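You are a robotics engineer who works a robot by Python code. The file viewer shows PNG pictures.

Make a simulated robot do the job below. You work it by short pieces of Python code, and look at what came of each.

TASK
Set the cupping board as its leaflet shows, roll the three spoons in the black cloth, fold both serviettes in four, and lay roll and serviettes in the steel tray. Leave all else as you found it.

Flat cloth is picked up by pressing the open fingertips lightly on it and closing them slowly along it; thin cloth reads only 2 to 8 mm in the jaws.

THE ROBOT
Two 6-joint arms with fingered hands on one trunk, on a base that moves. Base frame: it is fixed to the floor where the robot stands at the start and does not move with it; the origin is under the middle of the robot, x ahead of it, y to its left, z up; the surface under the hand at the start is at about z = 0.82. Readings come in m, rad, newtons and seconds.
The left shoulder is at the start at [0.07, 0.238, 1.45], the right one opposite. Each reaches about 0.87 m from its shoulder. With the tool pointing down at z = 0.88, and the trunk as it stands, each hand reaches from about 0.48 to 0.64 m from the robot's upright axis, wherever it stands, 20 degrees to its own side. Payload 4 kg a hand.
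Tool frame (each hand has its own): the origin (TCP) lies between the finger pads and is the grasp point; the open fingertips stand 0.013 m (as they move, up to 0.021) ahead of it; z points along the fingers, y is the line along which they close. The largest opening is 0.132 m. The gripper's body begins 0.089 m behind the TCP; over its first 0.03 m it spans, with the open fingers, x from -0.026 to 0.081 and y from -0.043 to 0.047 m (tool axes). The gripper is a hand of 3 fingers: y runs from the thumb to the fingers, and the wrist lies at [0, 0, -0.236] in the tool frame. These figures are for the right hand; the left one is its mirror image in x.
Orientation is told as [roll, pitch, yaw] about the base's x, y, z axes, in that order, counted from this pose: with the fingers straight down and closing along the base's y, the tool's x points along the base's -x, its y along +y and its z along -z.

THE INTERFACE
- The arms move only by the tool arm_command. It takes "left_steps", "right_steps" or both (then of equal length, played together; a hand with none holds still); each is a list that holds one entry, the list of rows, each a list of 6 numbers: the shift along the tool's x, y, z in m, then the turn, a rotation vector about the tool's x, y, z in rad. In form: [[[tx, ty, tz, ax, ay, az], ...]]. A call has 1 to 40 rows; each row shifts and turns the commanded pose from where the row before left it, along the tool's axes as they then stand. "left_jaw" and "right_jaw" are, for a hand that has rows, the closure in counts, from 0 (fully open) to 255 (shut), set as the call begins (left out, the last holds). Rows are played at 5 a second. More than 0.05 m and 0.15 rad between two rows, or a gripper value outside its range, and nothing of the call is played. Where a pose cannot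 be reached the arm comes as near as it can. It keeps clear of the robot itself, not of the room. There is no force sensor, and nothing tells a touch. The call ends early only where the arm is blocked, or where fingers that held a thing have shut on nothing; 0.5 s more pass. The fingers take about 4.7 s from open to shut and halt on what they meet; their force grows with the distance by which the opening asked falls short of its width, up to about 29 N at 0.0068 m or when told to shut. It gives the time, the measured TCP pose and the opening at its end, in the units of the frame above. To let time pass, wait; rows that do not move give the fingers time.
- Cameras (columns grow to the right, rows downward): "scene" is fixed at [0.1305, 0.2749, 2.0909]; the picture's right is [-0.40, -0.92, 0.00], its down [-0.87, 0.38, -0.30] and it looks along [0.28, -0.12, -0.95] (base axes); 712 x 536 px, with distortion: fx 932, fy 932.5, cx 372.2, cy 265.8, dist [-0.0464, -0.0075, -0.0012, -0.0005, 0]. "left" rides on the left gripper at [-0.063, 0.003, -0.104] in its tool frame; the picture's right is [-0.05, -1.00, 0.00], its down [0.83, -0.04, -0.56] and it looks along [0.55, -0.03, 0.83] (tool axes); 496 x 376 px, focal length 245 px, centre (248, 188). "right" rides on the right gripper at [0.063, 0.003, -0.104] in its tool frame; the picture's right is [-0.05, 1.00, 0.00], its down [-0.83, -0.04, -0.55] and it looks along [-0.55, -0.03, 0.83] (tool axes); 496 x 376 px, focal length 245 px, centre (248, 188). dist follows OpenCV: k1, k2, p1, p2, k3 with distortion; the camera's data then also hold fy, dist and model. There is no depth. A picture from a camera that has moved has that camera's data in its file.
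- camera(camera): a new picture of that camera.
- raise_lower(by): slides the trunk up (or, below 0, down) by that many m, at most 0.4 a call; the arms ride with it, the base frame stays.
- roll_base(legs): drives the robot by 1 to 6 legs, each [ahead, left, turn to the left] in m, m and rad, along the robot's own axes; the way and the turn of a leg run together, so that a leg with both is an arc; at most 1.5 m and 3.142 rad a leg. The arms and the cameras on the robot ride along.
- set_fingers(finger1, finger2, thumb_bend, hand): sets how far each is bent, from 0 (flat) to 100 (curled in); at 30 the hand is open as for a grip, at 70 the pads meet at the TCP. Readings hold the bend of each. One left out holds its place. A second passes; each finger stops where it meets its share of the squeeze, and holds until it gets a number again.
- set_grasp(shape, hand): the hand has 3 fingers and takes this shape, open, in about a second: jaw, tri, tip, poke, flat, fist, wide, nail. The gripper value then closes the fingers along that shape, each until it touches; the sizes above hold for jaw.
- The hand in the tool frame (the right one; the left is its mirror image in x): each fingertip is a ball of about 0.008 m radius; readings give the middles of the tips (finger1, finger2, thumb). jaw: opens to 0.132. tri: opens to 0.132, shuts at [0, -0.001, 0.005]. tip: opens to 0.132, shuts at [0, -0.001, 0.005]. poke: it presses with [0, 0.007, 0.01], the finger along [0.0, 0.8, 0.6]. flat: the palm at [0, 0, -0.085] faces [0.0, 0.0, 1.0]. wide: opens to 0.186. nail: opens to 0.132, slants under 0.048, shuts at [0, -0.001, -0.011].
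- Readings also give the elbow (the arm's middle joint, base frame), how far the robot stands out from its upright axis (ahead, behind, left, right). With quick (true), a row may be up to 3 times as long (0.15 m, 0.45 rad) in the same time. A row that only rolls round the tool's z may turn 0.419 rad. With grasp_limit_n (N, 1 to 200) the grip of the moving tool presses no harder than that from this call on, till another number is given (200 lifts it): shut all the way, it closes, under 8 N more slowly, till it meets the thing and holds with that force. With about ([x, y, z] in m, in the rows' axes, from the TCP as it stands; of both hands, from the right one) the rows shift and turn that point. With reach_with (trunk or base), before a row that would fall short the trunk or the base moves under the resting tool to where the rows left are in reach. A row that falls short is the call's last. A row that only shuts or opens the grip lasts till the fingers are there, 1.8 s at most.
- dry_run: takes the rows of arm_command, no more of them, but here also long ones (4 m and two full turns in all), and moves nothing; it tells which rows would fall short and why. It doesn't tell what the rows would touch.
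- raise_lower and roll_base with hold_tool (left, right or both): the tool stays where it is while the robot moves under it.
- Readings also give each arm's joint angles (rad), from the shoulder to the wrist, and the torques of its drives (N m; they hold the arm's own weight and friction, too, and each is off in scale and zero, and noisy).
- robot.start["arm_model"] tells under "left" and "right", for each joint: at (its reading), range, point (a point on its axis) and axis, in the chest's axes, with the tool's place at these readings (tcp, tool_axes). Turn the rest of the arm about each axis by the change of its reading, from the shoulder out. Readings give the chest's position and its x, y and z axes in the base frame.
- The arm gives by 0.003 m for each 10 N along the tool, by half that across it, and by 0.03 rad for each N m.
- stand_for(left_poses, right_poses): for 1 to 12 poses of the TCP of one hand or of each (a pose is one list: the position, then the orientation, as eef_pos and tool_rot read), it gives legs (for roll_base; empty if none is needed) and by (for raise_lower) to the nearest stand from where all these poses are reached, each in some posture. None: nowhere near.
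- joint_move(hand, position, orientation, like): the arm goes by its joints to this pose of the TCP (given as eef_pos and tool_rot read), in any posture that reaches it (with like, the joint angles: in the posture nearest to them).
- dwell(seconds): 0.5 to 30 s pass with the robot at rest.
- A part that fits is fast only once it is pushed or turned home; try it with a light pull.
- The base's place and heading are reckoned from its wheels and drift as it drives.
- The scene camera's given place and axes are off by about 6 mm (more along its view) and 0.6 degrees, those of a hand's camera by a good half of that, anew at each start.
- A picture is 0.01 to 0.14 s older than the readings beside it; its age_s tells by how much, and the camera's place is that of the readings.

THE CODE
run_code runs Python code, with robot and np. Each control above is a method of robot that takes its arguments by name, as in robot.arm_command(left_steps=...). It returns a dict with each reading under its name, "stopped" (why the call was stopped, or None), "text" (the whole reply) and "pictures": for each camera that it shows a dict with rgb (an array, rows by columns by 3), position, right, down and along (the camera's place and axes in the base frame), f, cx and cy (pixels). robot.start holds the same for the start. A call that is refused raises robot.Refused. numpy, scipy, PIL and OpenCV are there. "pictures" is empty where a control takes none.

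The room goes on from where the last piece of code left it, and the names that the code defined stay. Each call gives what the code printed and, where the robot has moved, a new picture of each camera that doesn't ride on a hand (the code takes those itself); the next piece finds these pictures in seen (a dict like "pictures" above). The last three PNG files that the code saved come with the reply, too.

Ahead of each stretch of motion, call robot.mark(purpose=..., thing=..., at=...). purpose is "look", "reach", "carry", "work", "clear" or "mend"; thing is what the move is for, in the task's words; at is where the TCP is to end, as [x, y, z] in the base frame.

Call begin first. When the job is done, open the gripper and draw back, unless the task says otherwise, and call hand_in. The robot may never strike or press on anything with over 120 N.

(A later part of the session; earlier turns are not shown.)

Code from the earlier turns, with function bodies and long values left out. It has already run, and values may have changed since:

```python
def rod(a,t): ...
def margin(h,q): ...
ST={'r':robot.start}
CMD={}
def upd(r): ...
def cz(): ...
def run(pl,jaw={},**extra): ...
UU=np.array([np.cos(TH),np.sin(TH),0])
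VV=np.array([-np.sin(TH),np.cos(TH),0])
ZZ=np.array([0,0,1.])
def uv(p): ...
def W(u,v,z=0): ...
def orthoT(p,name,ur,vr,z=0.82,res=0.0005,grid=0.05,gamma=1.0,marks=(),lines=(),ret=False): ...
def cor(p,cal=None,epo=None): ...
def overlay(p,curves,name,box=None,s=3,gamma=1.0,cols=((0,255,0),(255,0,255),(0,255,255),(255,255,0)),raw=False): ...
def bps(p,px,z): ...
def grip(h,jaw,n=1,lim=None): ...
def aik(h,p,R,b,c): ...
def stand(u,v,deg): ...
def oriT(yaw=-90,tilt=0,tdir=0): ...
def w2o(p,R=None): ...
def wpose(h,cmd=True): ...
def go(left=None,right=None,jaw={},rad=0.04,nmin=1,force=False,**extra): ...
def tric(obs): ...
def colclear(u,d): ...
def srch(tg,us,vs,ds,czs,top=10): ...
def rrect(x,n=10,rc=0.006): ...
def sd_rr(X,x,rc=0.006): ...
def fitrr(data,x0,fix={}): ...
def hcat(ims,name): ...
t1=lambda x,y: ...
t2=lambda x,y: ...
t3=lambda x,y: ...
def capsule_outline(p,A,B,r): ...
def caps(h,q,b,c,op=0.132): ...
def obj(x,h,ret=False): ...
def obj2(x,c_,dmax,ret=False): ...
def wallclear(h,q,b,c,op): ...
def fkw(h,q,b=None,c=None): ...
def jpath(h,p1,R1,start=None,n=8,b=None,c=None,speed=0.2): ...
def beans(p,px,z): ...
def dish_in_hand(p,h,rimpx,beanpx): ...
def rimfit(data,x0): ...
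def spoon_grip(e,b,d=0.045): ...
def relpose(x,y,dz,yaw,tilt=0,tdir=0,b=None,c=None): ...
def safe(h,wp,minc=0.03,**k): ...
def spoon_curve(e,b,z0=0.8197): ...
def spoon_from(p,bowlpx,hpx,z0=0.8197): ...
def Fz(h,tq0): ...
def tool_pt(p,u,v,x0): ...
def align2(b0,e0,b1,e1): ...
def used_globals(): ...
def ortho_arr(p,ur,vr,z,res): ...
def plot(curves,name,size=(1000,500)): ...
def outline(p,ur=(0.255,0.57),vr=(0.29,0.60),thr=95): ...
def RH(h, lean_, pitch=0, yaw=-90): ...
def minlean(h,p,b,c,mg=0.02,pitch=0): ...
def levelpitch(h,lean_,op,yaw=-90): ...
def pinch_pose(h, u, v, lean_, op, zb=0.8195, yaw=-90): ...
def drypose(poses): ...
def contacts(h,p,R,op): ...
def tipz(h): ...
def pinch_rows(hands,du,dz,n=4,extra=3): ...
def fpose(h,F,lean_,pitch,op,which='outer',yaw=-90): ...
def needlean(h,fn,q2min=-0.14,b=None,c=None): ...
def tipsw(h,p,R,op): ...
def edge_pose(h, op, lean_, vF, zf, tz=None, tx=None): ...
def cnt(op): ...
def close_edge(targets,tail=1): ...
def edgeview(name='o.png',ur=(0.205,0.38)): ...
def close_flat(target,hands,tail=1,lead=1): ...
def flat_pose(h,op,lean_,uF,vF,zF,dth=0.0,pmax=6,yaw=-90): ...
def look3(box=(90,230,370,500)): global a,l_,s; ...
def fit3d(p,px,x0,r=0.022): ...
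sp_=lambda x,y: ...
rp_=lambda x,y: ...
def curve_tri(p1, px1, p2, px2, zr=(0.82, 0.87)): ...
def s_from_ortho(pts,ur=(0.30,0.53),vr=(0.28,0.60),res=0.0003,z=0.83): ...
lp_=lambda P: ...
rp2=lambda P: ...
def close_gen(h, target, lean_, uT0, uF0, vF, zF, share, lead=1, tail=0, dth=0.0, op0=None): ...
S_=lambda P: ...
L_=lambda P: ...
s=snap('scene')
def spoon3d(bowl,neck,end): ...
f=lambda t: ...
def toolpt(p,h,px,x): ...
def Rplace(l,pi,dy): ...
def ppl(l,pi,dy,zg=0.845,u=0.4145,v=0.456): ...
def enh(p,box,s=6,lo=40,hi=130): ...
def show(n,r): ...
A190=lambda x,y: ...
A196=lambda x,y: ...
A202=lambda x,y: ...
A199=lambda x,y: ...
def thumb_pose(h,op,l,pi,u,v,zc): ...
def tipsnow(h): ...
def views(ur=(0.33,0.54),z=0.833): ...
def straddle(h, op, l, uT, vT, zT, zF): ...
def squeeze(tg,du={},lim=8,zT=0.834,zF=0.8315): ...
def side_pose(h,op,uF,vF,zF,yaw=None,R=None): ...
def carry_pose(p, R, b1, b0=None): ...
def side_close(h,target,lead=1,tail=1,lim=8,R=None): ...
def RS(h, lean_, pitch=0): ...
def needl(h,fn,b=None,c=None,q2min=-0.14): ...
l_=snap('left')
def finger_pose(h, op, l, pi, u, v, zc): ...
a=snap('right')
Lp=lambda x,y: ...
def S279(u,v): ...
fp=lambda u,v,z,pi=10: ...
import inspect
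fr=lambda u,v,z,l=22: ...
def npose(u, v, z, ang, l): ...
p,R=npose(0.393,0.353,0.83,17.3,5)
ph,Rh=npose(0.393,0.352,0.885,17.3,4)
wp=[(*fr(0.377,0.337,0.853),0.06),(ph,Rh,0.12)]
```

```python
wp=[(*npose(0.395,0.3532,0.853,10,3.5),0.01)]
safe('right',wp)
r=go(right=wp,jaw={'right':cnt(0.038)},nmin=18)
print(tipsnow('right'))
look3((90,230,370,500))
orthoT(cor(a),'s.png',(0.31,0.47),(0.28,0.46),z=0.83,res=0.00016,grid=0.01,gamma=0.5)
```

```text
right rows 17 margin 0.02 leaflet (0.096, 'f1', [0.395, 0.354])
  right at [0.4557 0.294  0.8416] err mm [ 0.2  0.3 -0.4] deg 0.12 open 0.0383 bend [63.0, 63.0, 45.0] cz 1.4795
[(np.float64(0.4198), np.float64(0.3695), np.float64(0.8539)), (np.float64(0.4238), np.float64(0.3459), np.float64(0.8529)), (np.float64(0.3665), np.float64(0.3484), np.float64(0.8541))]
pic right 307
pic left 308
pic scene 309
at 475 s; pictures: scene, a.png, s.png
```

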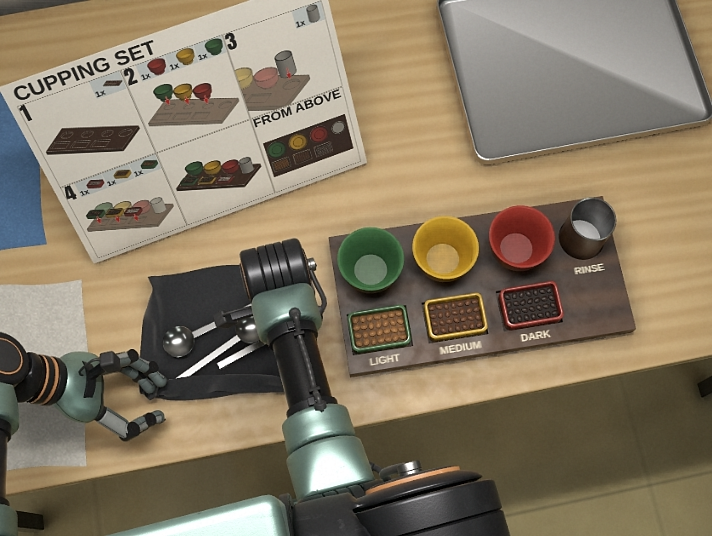

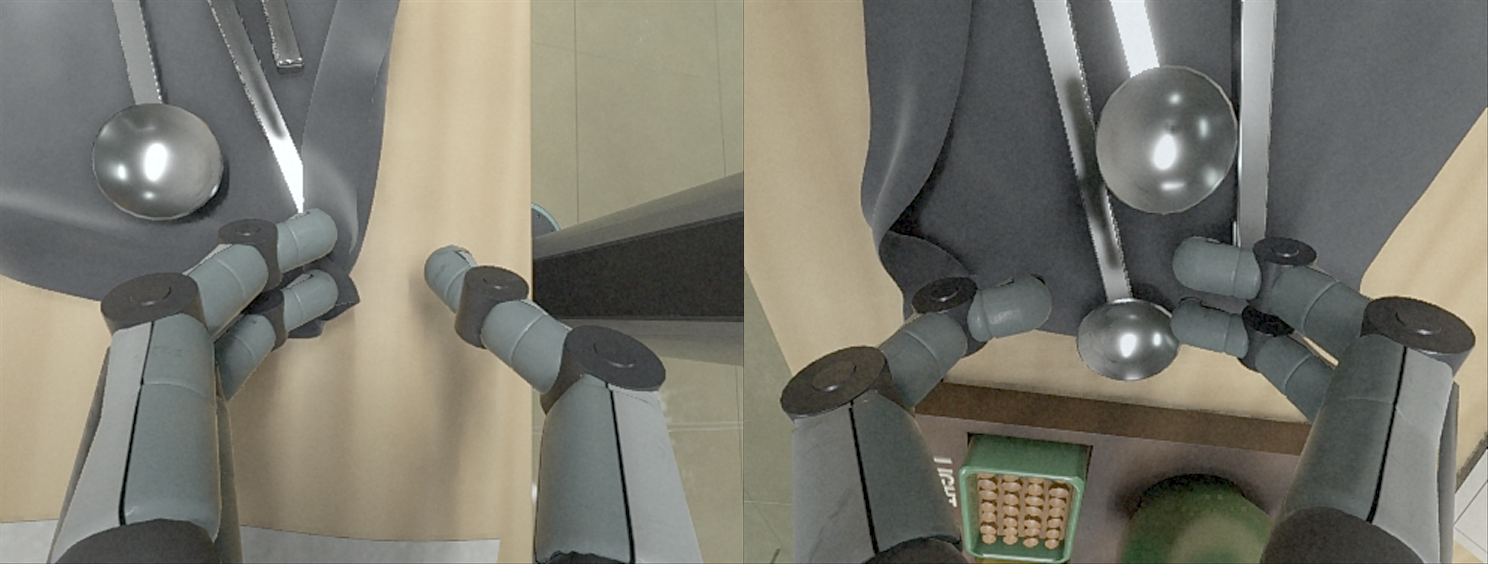

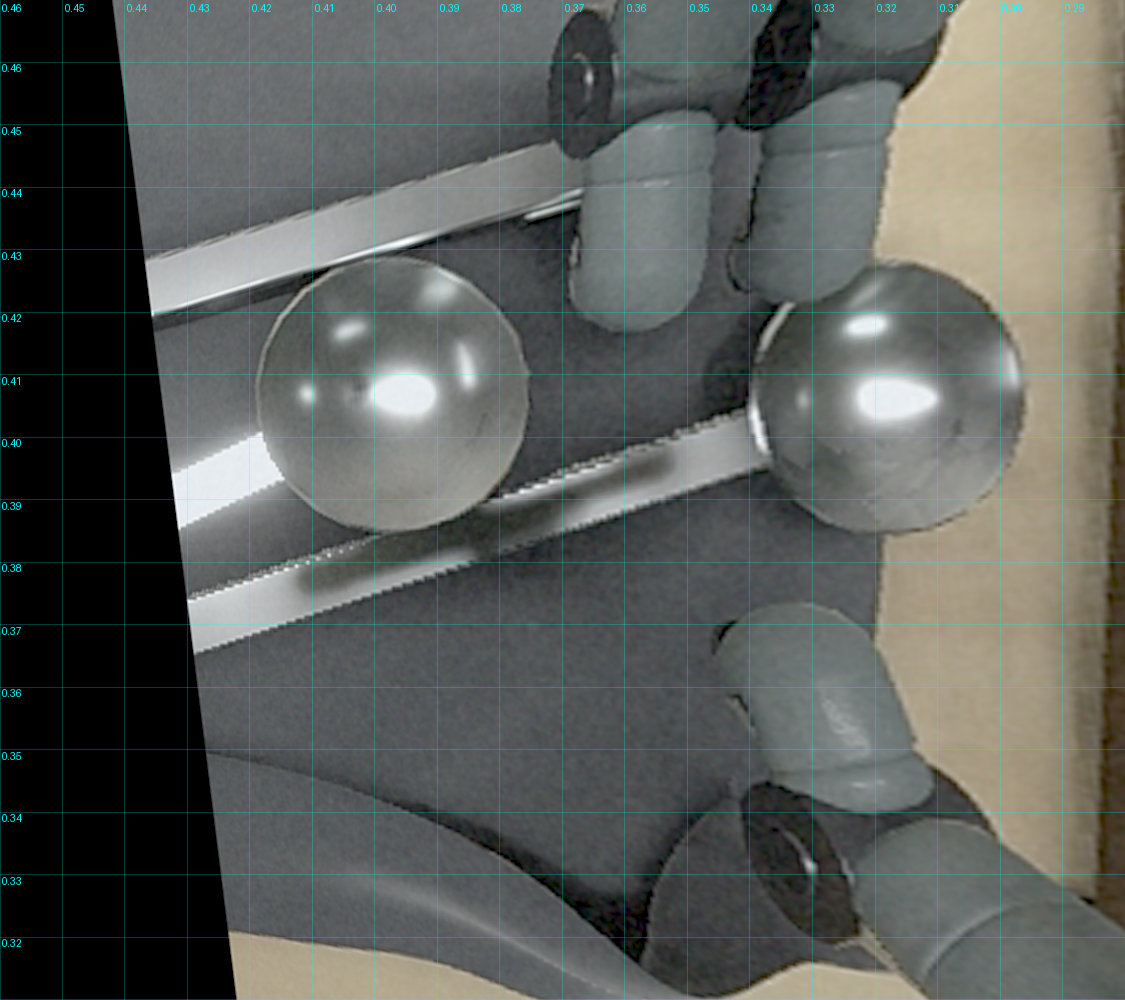

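```python
wp=[(*npose(0.3995,0.3528,0.842,10,3.5),0.025),(*npose(0.3995,0.3528,0.8298,10,3.5),0.02)]
r=go(right=wp,jaw={'right':cnt(0.029)},rad=0.005)
print(tipsnow('right'))
look3((90,230,370,500))
orthoT(cor(a),'s.png',(0.31,0.47),(0.28,0.46),z=0.83,res=0.00016,grid=0.01,gamma=0.5)
```

```text
right at [0.4598 0.2926 0.8188] err mm [-0.1 -0.  -0. ] deg 0.17 open 0.0297 bend [67.0, 67.0, 50.0] cz 1.4795
[(np.float64(0.419), np.float64(0.3686), np.float64(0.8312)), (np.float64(0.423), np.float64(0.3453), np.float64(0.8294)), (np.float64(0.3759), np.float64(0.3489), np.float64(0.8308))]
pic right 310
pic left 311
pic scene 312
at 477 s; pictures: scene, a.png, s.png
```

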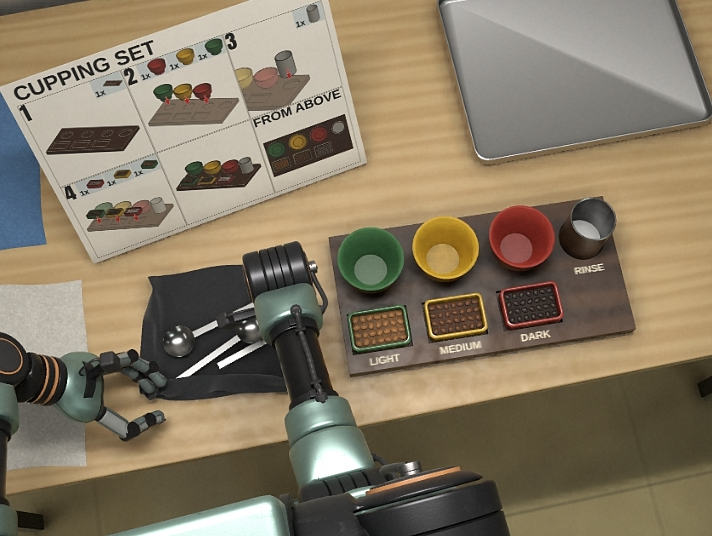

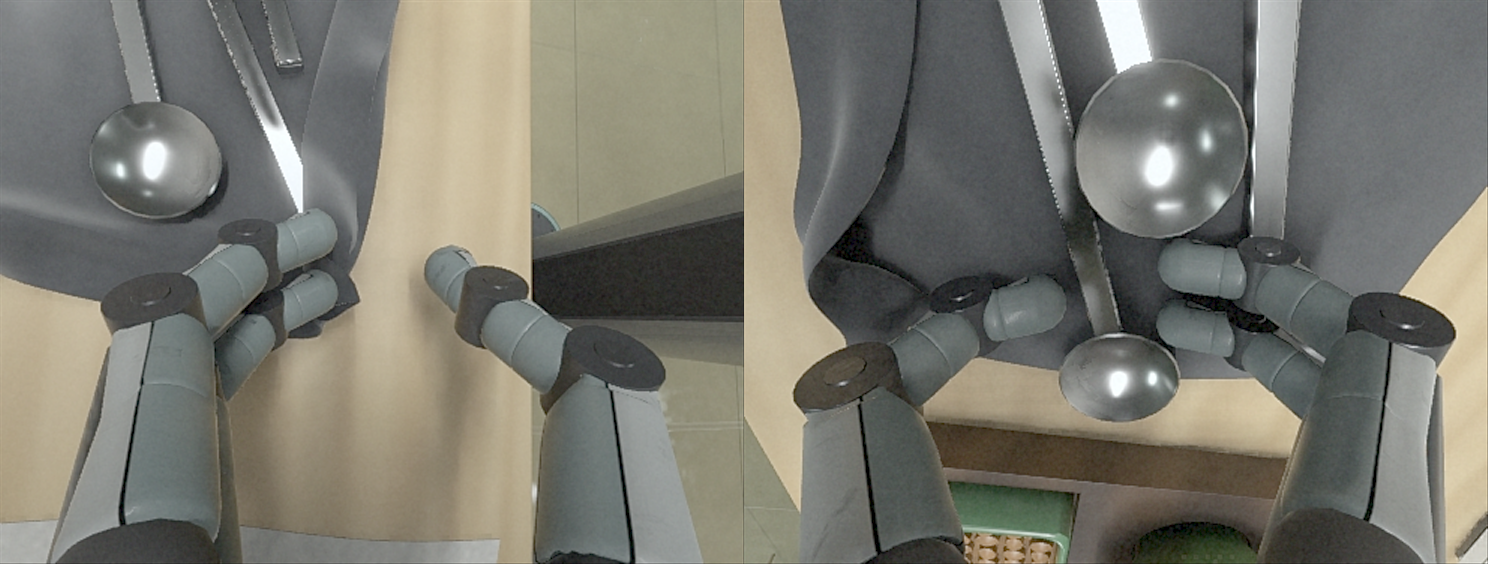

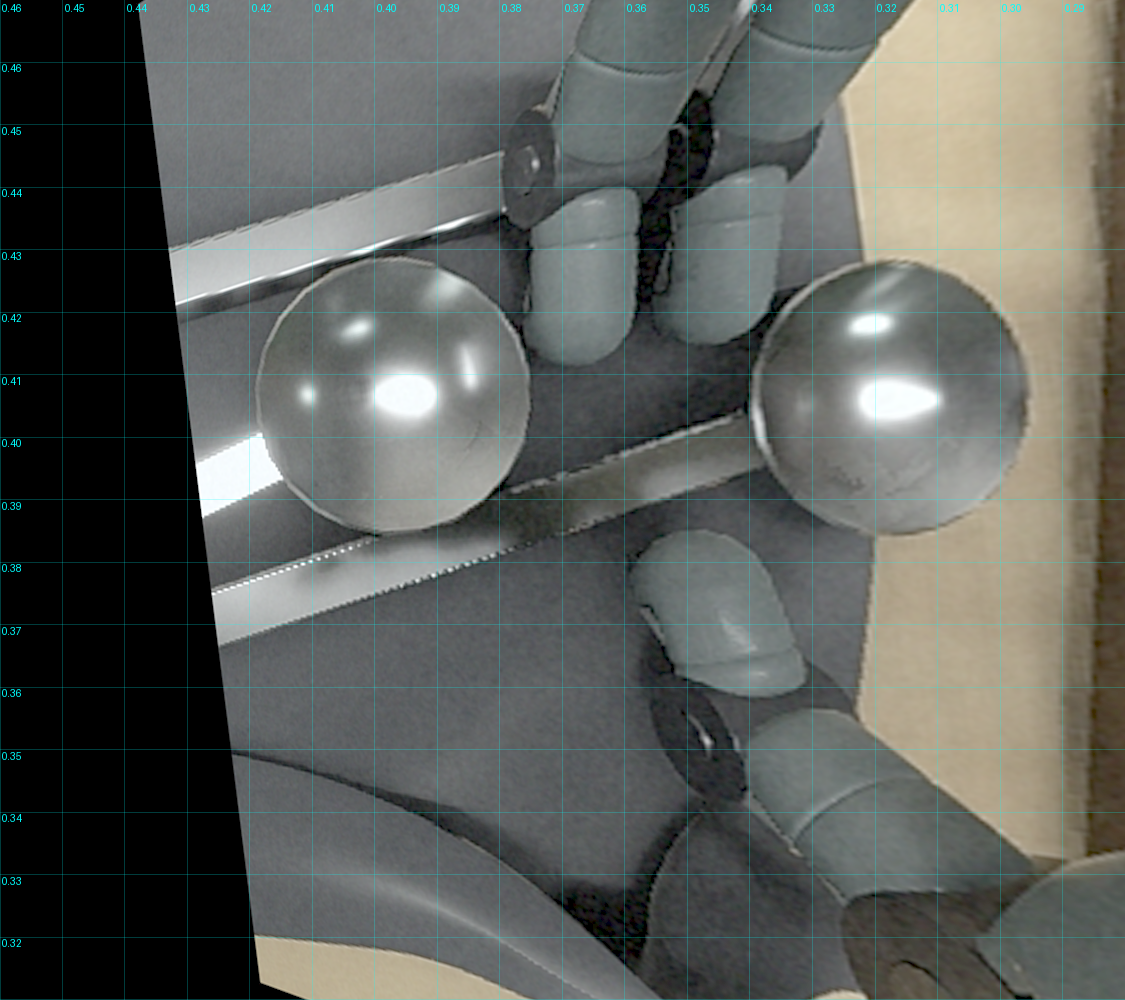

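```python
seq=[w2o(*npose(0.3995-0.0075*t,0.3528-0.0006*t,0.8296,10+3*t,3.5)) for t in (0.35,0.7,1,1,1,1)]
r=run({'right':seq},{'right':255},grasp_limit_n=5)
r=grip('right',255)
print(tipsnow('right'))
look3((90,230,370,500))
orthoT(cor(a),'s.png',(0.31,0.47),(0.28,0.46),z=0.83,res=0.00016,grid=0.01,gamma=0.5)
```

```text
right at [0.4536 0.2939 0.8204] err mm [1.2 0.7 1.8] deg 0.67 open 0.009 bend [74.0, 74.0, 53.0] cz 1.4795
 grip right t 479.4 open 0.0062 bend [75.0, 74.0, 56.0] tips [[0.0121, 0.0071, -0.0128], [-0.0125, 0.0097, -0.0106], [-0.0004, -0.0153, -0.0118]] None
[(np.float64(0.3962), np.float64(0.3655), np.float64(0.8321)), (np.float64(0.4043), np.float64(0.3422), np.float64(0.8284)), (np.float64(0.3772), np.float64(0.3483), np.float64(0.8304))]
pic right 313
pic left 314
pic scene 315
at 481 s; pictures: scene, a.png, s.png
```

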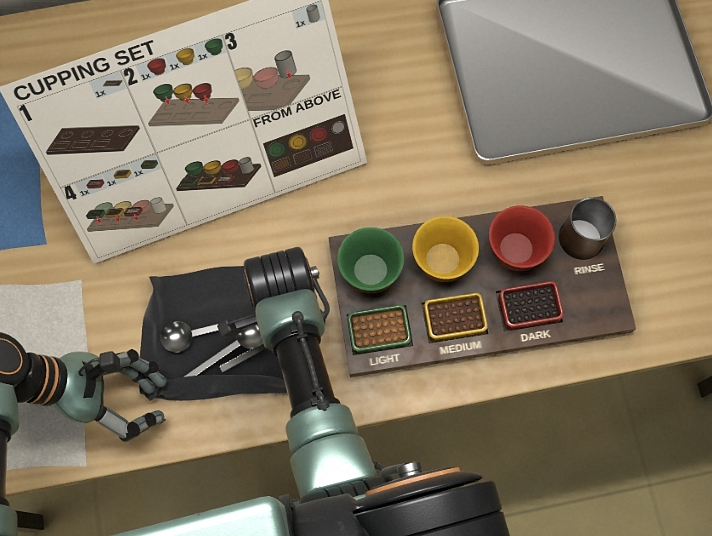

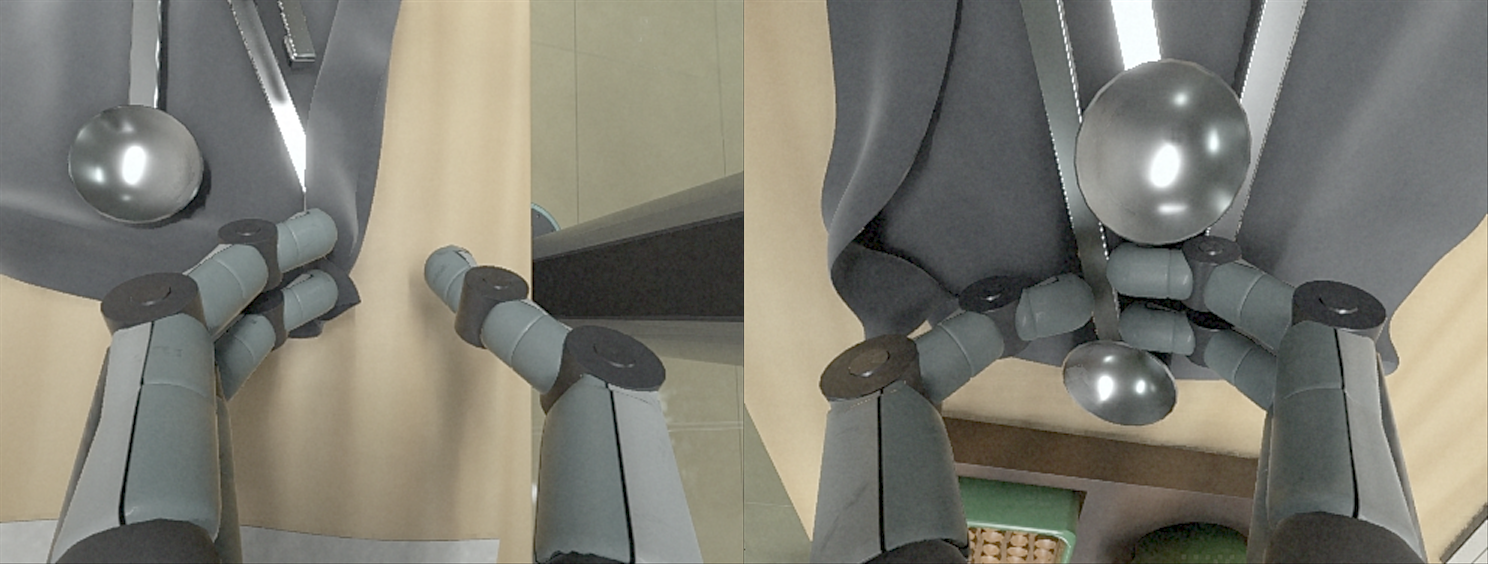

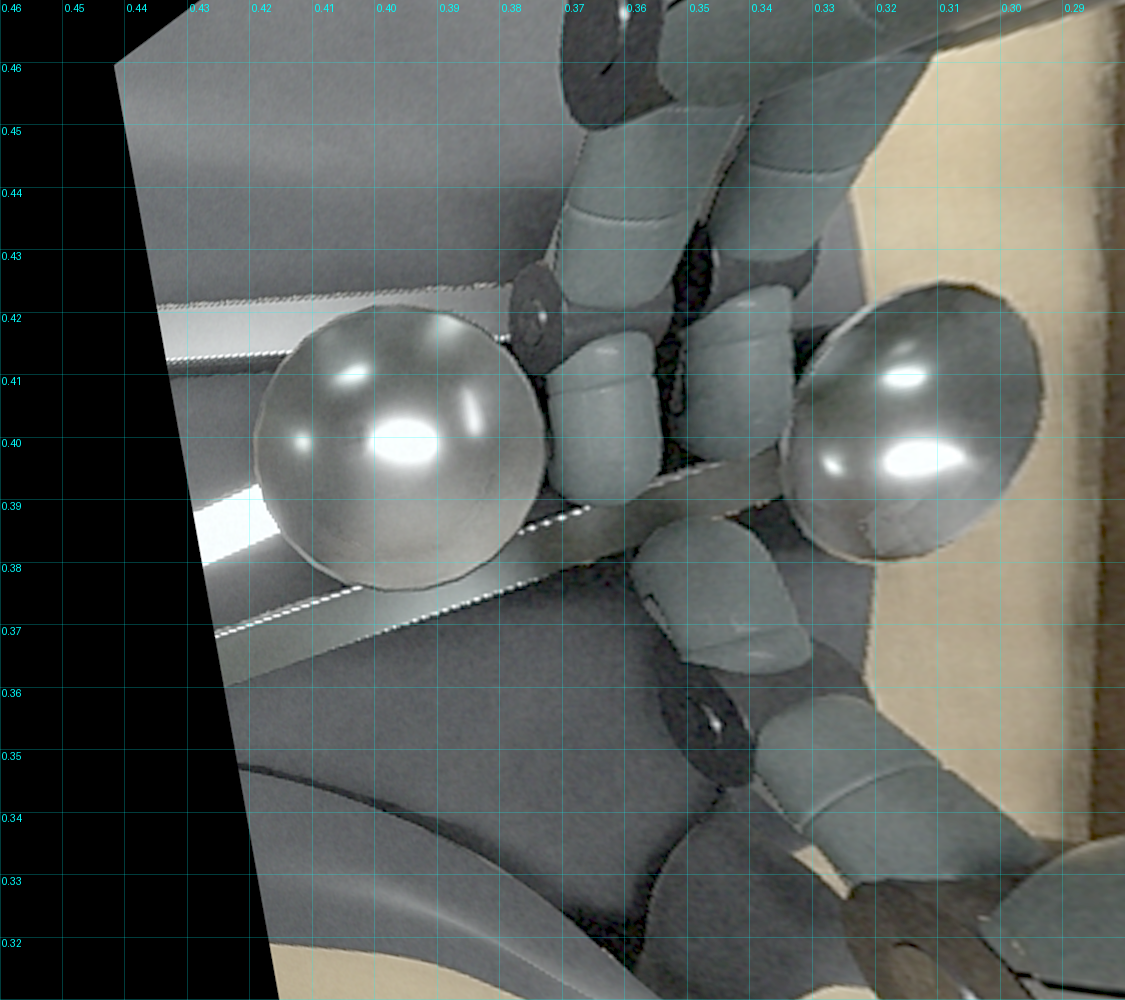

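```python
robot.mark(purpose="carry",thing="spoon 1",at=[float(x) for x in w2o(npose(0.4,0.39,0.84,10,12)[0])])
seq=[w2o(*npose(u,0.3522,z,an,3.5)) for u,z,an in ((0.392,0.8315,13),(0.391,0.833,13.5),(0.3885,0.8345,14.5),(0.387,0.837,15),(0.387,0.841,15),(0.387,0.846,15),(0.388,0.851,14))]
r=run({'right':seq})
print(tipsnow('right'))
look3((90,230,370,500))
orthoT(cor(s),'s.png',(0.30,0.54),(0.29,0.60),z=0.83,res=0.00025,grid=0.01,gamma=0.5)
```

```text
right at [0.4479 0.2935 0.8395] err mm [-0.5 -0.4 -0.5] deg 0.28 open 0.0022 bend [76.0, 75.0, 57.0] cz 1.4795
[(np.float64(0.3902), np.float64(0.3652), np.float64(0.8529)), (np.float64(0.3982), np.float64(0.3426), np.float64(0.8504)), (np.float64(0.3744), np.float64(0.3497), np.float64(0.8523))]
pic right 316
pic left 317
pic scene 318
at 483 s; pictures: scene, a.png, s.png
```

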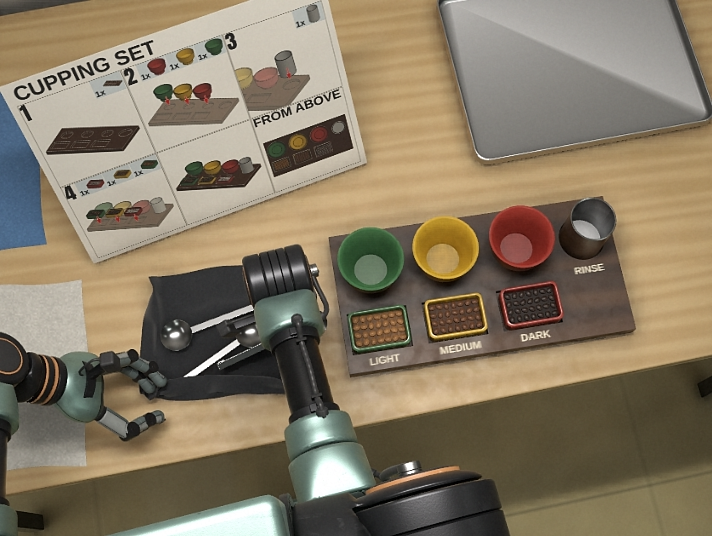

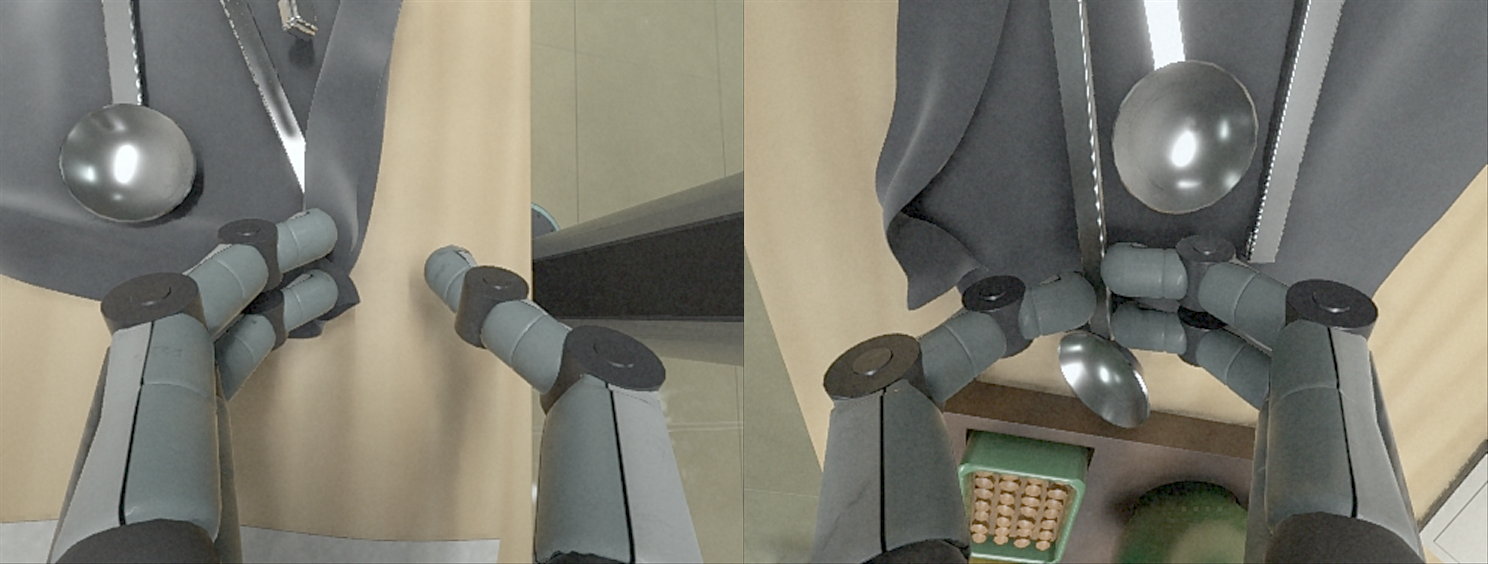

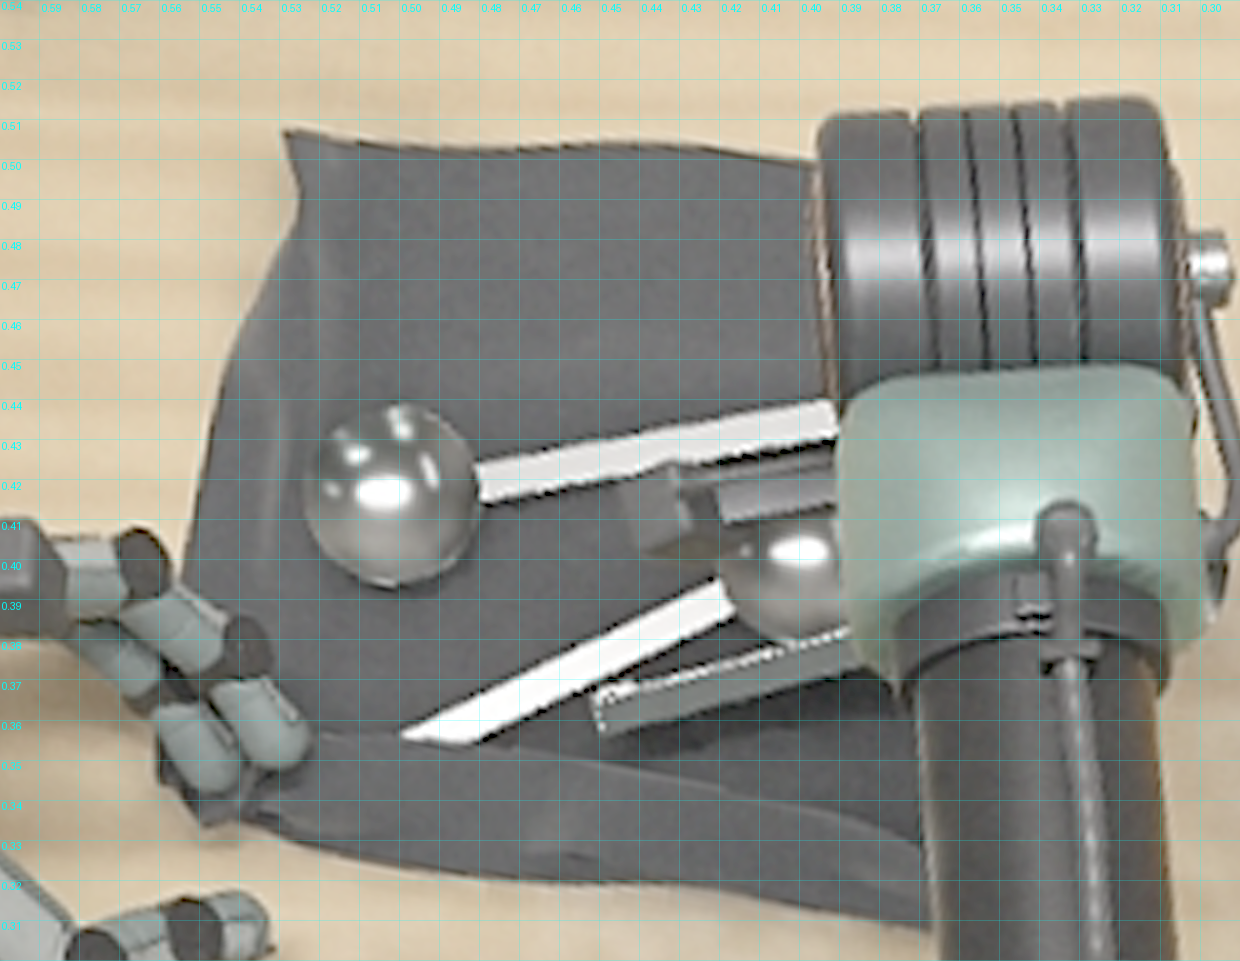

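```python
hcat([overlay(a,[],None,box=(190,190,300,300),s=7,gamma=0.55),overlay(l_,[],None,box=(160,0,240,80),s=9.6,gamma=0.55)],'a.png')
```

```text
at 483 s; pictures: a.png
```

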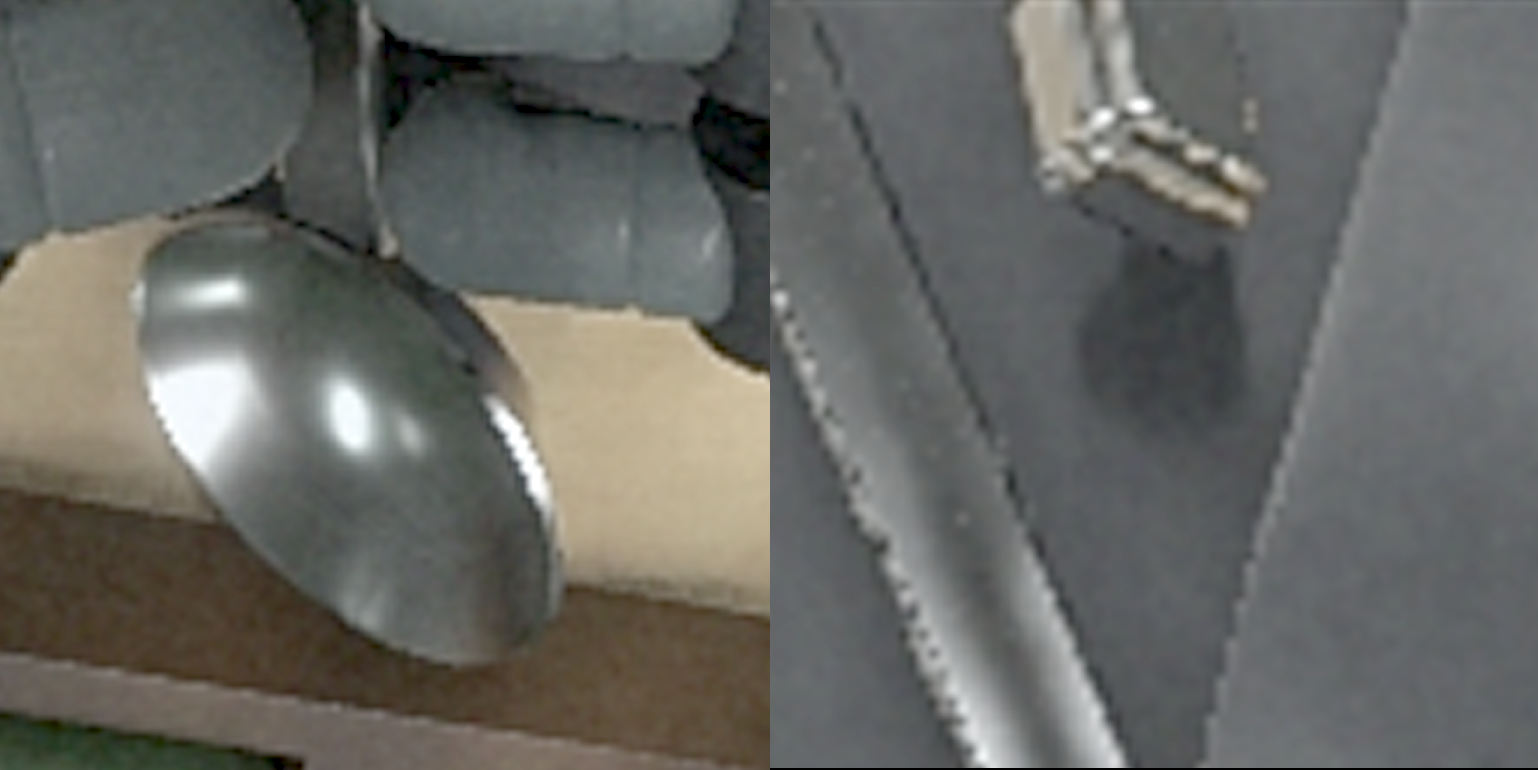

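```python
px=np.array([(215,221),(150,255),(139,330),(160,410),(210,500),(290,585),(380,640),(465,664),(535,640),(563,580),(545,480),(490,390),(420,310),(300,235)])/7+[190,190]
for x0 in (np.r_[W(0.395,0.315,0.85),-UU[:2]*1.0],np.r_[W(0.395,0.315,0.85),UU[:2]*1.0]):
    x,e=fit3d(a,px,x0); n=np.array([x[3],x[4],1.]); n/=np.linalg.norm(n); print(uv(x[:3]).round(4),x[2].round(4),'n',uv(n).round(2),n[2].round(2),e)
# handle end
pe=np.array([(1200-770)/9.6+160,143/9.6]); 
for z in (0.835,0.84,0.845,0.85): print(z,uv(bps(cor(l_),pe[None],z)[0]).round(4))
overlay(s,[],'s.png',box=(190,320,280,390),s=12,gamma=0.6)
```

```text
[0.3915 0.3108] 0.8457 n [-0.56 -0.15] 0.81 0.991035678933686
[0.394  0.3081] 0.8399 n [0.45 0.89] 0.0 4.569050178591742
0.835 [0.377  0.4024]
0.84 [0.3772 0.4065]
0.845 [0.3773 0.4107]
0.85 [0.3774 0.4149]
at 483 s; pictures: s.png
```

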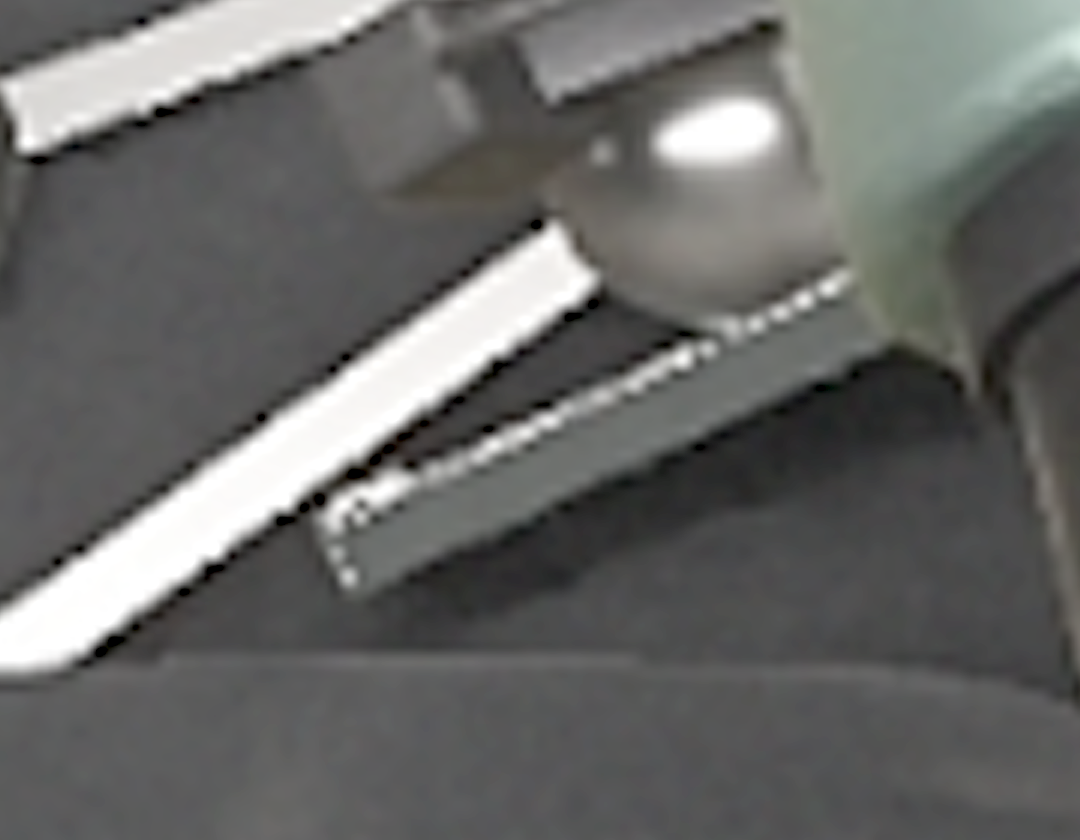

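```python
res=tric([(l_,204.8,14.9),(s,190+345/12,320+555/12)]); show('end',res)
x,e=fit3d(a,px,np.r_[W(0.395,0.315,0.85),-UU[:2]*1.0]); Bc=x[:3]; nB=np.r_[x[3:],1.]; nB/=np.linalg.norm(nB); En=res[0]
print(np.linalg.norm(En-Bc))
orthoT(cor(a),'s.png',(0.31,0.47),(0.28,0.46),z=0.83,res=0.00016,grid=0.01,gamma=0.5)
```

```text
end [0.3569 0.4476] 0.8477 [0. 0.]
0.1410796915621686
at 483 s; pictures: s.png
```

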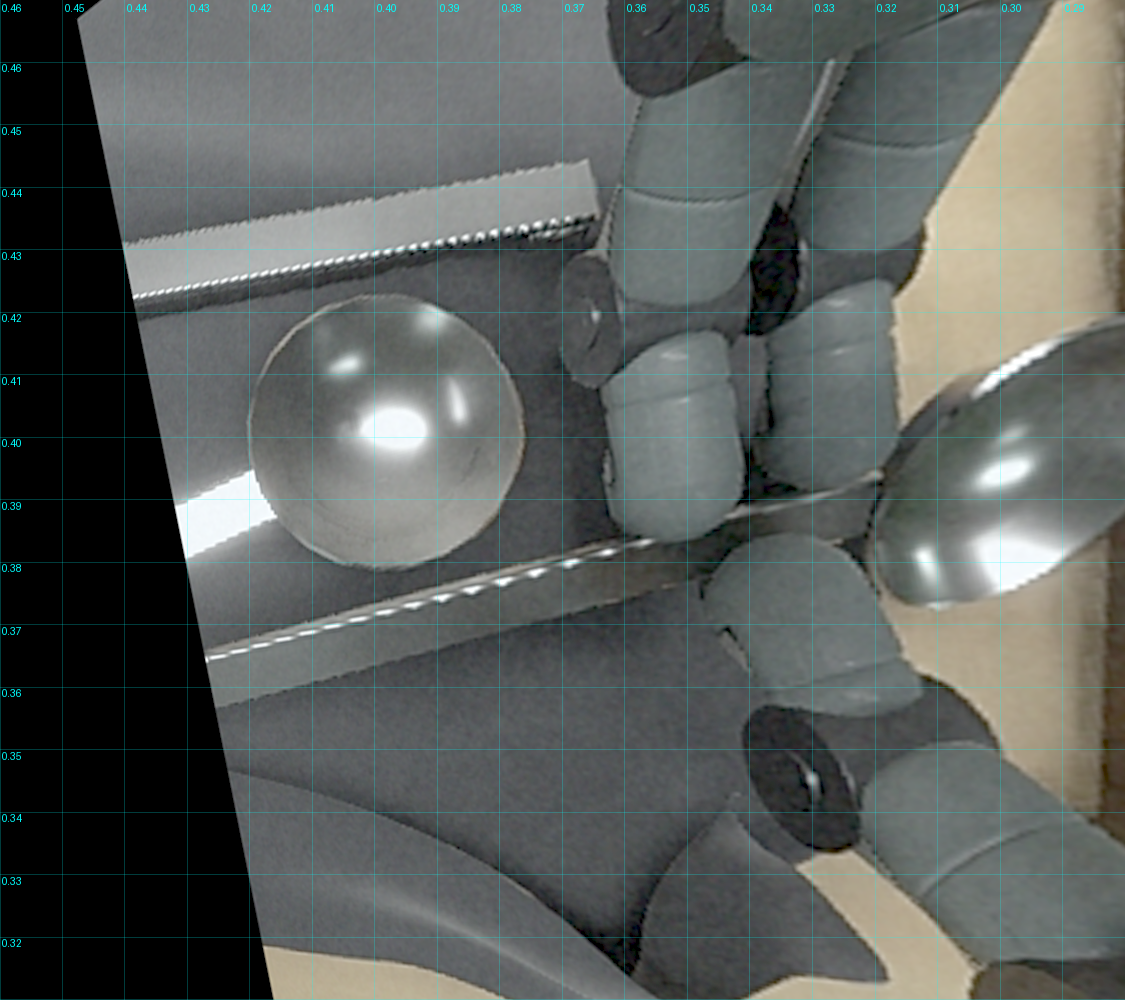

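```python
pw,Rw=wpose('right',cmd=False)
Bt=Rw.T@(Bc-pw); Et=Rw.T@(En-pw); nt=Rw.T@nB
ax0=(En-Bc)/np.linalg.norm(En-Bc)
def place_pose(ub,vb,zlow,ang,tilt,roll):
    # bowl centre (ub,vb), lowest point zlow; handle direction ang, raised by tilt; hand rolled about the handle by roll
    d=np.cos(np.radians(tilt))*(np.cos(np.radians(ang))*VV-np.sin(np.radians(ang))*UU)+np.sin(np.radians(tilt))*ZZ
    a0=np.degrees(np.arctan2(-ax0@UU,ax0@VV)); Q=rod(ZZ,np.radians(ang-a0)); d0=Q@ax0; c=np.cross(d0,d)
    Q=rod(c/np.linalg.norm(c),np.arcsin(np.linalg.norm(c)))@Q; Q=rod(d,np.radians(roll))@Q
    R=Q@Rw; n=R@nt; zc=zlow+0.0265-0.0148*n[2]
    return W(ub,vb,zc)-R@Bt,R
def ntips(p,R): return [np.round([*uv(p+R@np.array(t)),(p+R@np.array(t))[2]],4) for t in ST['r']['right_fingertips']]
for tilt in (3,5,8):
    p,R=place_pose(0.396,0.352,0.823,-5.5,tilt,17)
    e_=p+R@Et; n=R@nt
    print(tilt,ntips(p,R),'end',uv(e_).round(3),e_[2].round(3),'n',uv(n).round(2))
    for dg in (3.4,6,8,10):
        q=aik('right',p,R,stand(-0.025,0.49,dg),cz()); print('   ',dg,None if q is None else (q.round(2),margin('right',q).min().round(3)))
```

```text
3 [array([0.4137, 0.4032, 0.8406]), array([0.413 , 0.3794, 0.8366]), array([0.3943, 0.3935, 0.8451])] end [0.41  0.492] 0.843 n [-0.32 -0.01]
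    3.4 (array([ 0.34, -0.15,  0.  ,  0.87,  0.01, -1.48,  0.22]), np.float64(0.023))
    6 (array([ 0.29, -0.12,  0.  ,  0.94,  0.05, -1.51,  0.24]), np.float64(0.06))
    8 (array([ 0.26, -0.09,  0.  ,  0.99,  0.09, -1.52,  0.25]), np.float64(0.09))
    10 (array([ 0.23, -0.05,  0.  ,  1.04,  0.12, -1.53,  0.27]), np.float64(0.12))
5 [array([0.4137, 0.403 , 0.8425]), array([0.413 , 0.3794, 0.8377]), array([0.3943, 0.3931, 0.8466])] end [0.409 0.492] 0.848 n [-0.33 -0.04]
    3.4 (array([ 0.33, -0.14,  0.  ,  0.89,  0.06, -1.49,  0.2 ]), np.float64(0.036))
    6 (array([ 0.28, -0.1 ,  0.  ,  0.96,  0.1 , -1.51,  0.22]), np.float64(0.073))
    8 (array([ 0.25, -0.07,  0.  ,  1.01,  0.13, -1.52,  0.23]), np.float64(0.103))
    10 (array([ 0.22, -0.04,  0.  ,  1.05,  0.17, -1.53,  0.25]), np.float64(0.134))
8 [array([0.4137, 0.4026, 0.8453]), array([0.413 , 0.3792, 0.8392]), array([0.3942, 0.3925, 0.8488])] end [0.409 0.491] 0.855 n [-0.33 -0.09]
    3.4 (array([ 0.31, -0.12,  0.  ,  0.92,  0.12, -1.49,  0.17]), np.float64(0.055))
    6 (array([ 0.27, -0.08,  0.  ,  0.98,  0.16, -1.51,  0.19]), np.float64(0.094))
    8 (array([ 0.24, -0.05,  0.  ,  1.03,  0.2 , -1.52,  0.2 ]), np.float64(0.125))
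    10 (array([ 0.21, -0.02,  0.  ,  1.07,  0.23, -1.53,  0.22]), np.float64(0.156))
at 483 s; pictures: none, as the robot has not moved
```

```python
pP,RP=place_pose(0.396,0.352,0.8255,-5.5,5.5,17)
p1,R1=place_pose(0.395,0.345,0.842,-3,5.5,15)
wp=[(p1,R1,0.05),(pP,RP,0.025)]
safe('right',wp,op=0.03)
robot.mark(purpose="carry",thing="spoon 1",at=[float(x) for x in w2o(pP)])
r=go(right=wp,rad=0.01)
print(tipsnow('right'))
look3((90,230,370,500))
orthoT(cor(s),'s.png',(0.30,0.54),(0.29,0.60),z=0.835,res=0.00025,grid=0.01,gamma=0.5)
```

```text
right rows 8 margin 0.02 leaflet (0.087, 'f1', [0.404, 0.393])
  right at [0.4713 0.3308 0.833 ] err mm [ 0.4 -0.3 -0.8] deg 0.21 open 0.0018 bend [76.0, 75.0, 57.0] cz 1.4794
[(np.float64(0.4137), np.float64(0.403), np.float64(0.8454)), (np.float64(0.4125), np.float64(0.3801), np.float64(0.8395)), (np.float64(0.3932), np.float64(0.3918), np.float64(0.848))]
pic right 319
pic left 320
pic scene 321
at 485 s; pictures: scene, a.png, s.png
```

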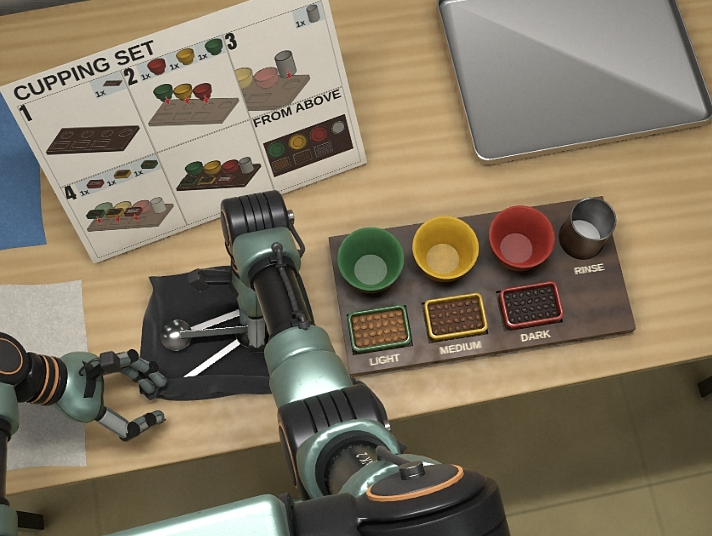

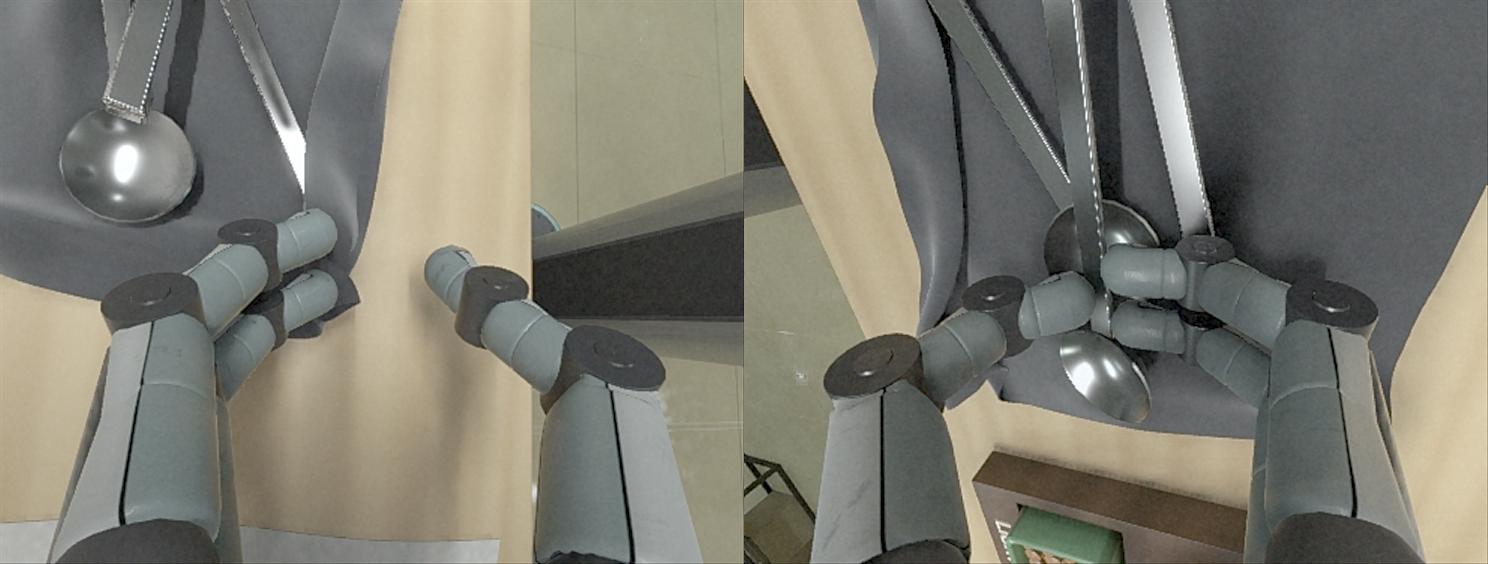

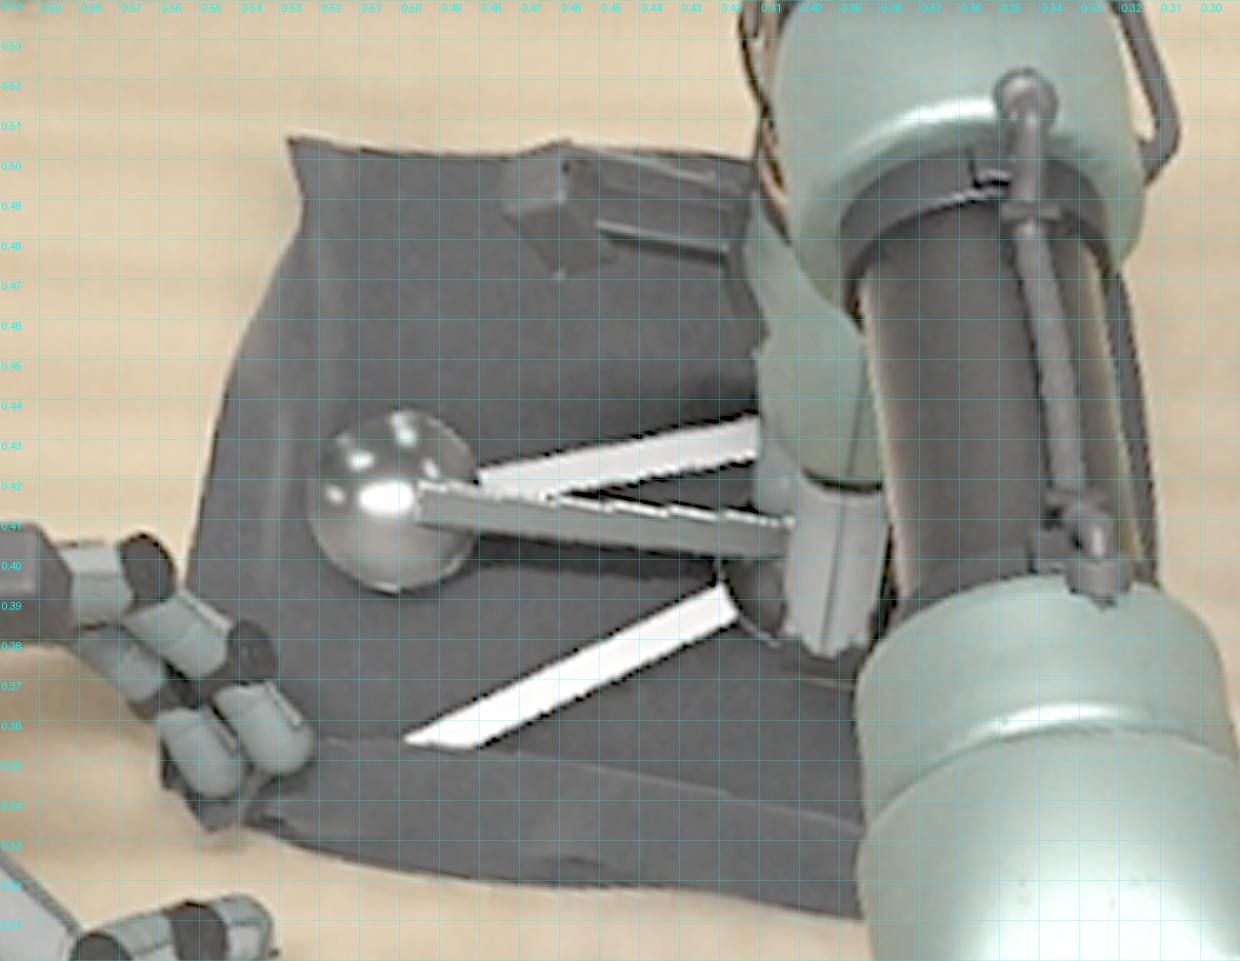

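```python
robot.mark(purpose="clear",thing="spoon 1",at=[float(x) for x in w2o(pP+0.03*ZZ)])
seq=[w2o(pP-RP[:,1]*d+ZZ*z,RP) for d,z in ((0.001,0),(0.002,0),(0.003,0.0003),(0.003,0.0006),(0.003,0.001),(0.003,0.003),(0.003,0.008),(0.003,0.016),(0.003,0.026))]
r=run({'right':seq},{'right':220})
print(tipsnow('right'))
look3((90,230,370,500))
orthoT(cor(s),'s.png',(0.30,0.54),(0.29,0.60),z=0.832,res=0.00025,grid=0.01,gamma=0.5)
```

```text
right at [0.4678 0.3321 0.8607] err mm [-0.3  0.3  0.1] deg 0.31 open 0.0178 bend [70.0, 70.0, 55.0] cz 1.4794
[(np.float64(0.4216), np.float64(0.4031), np.float64(0.868)), (np.float64(0.4183), np.float64(0.379), np.float64(0.863)), (np.float64(0.3869), np.float64(0.3931), np.float64(0.8763))]
pic right 322
pic left 323
pic scene 324
at 488 s; pictures: scene, a.png, s.png
```

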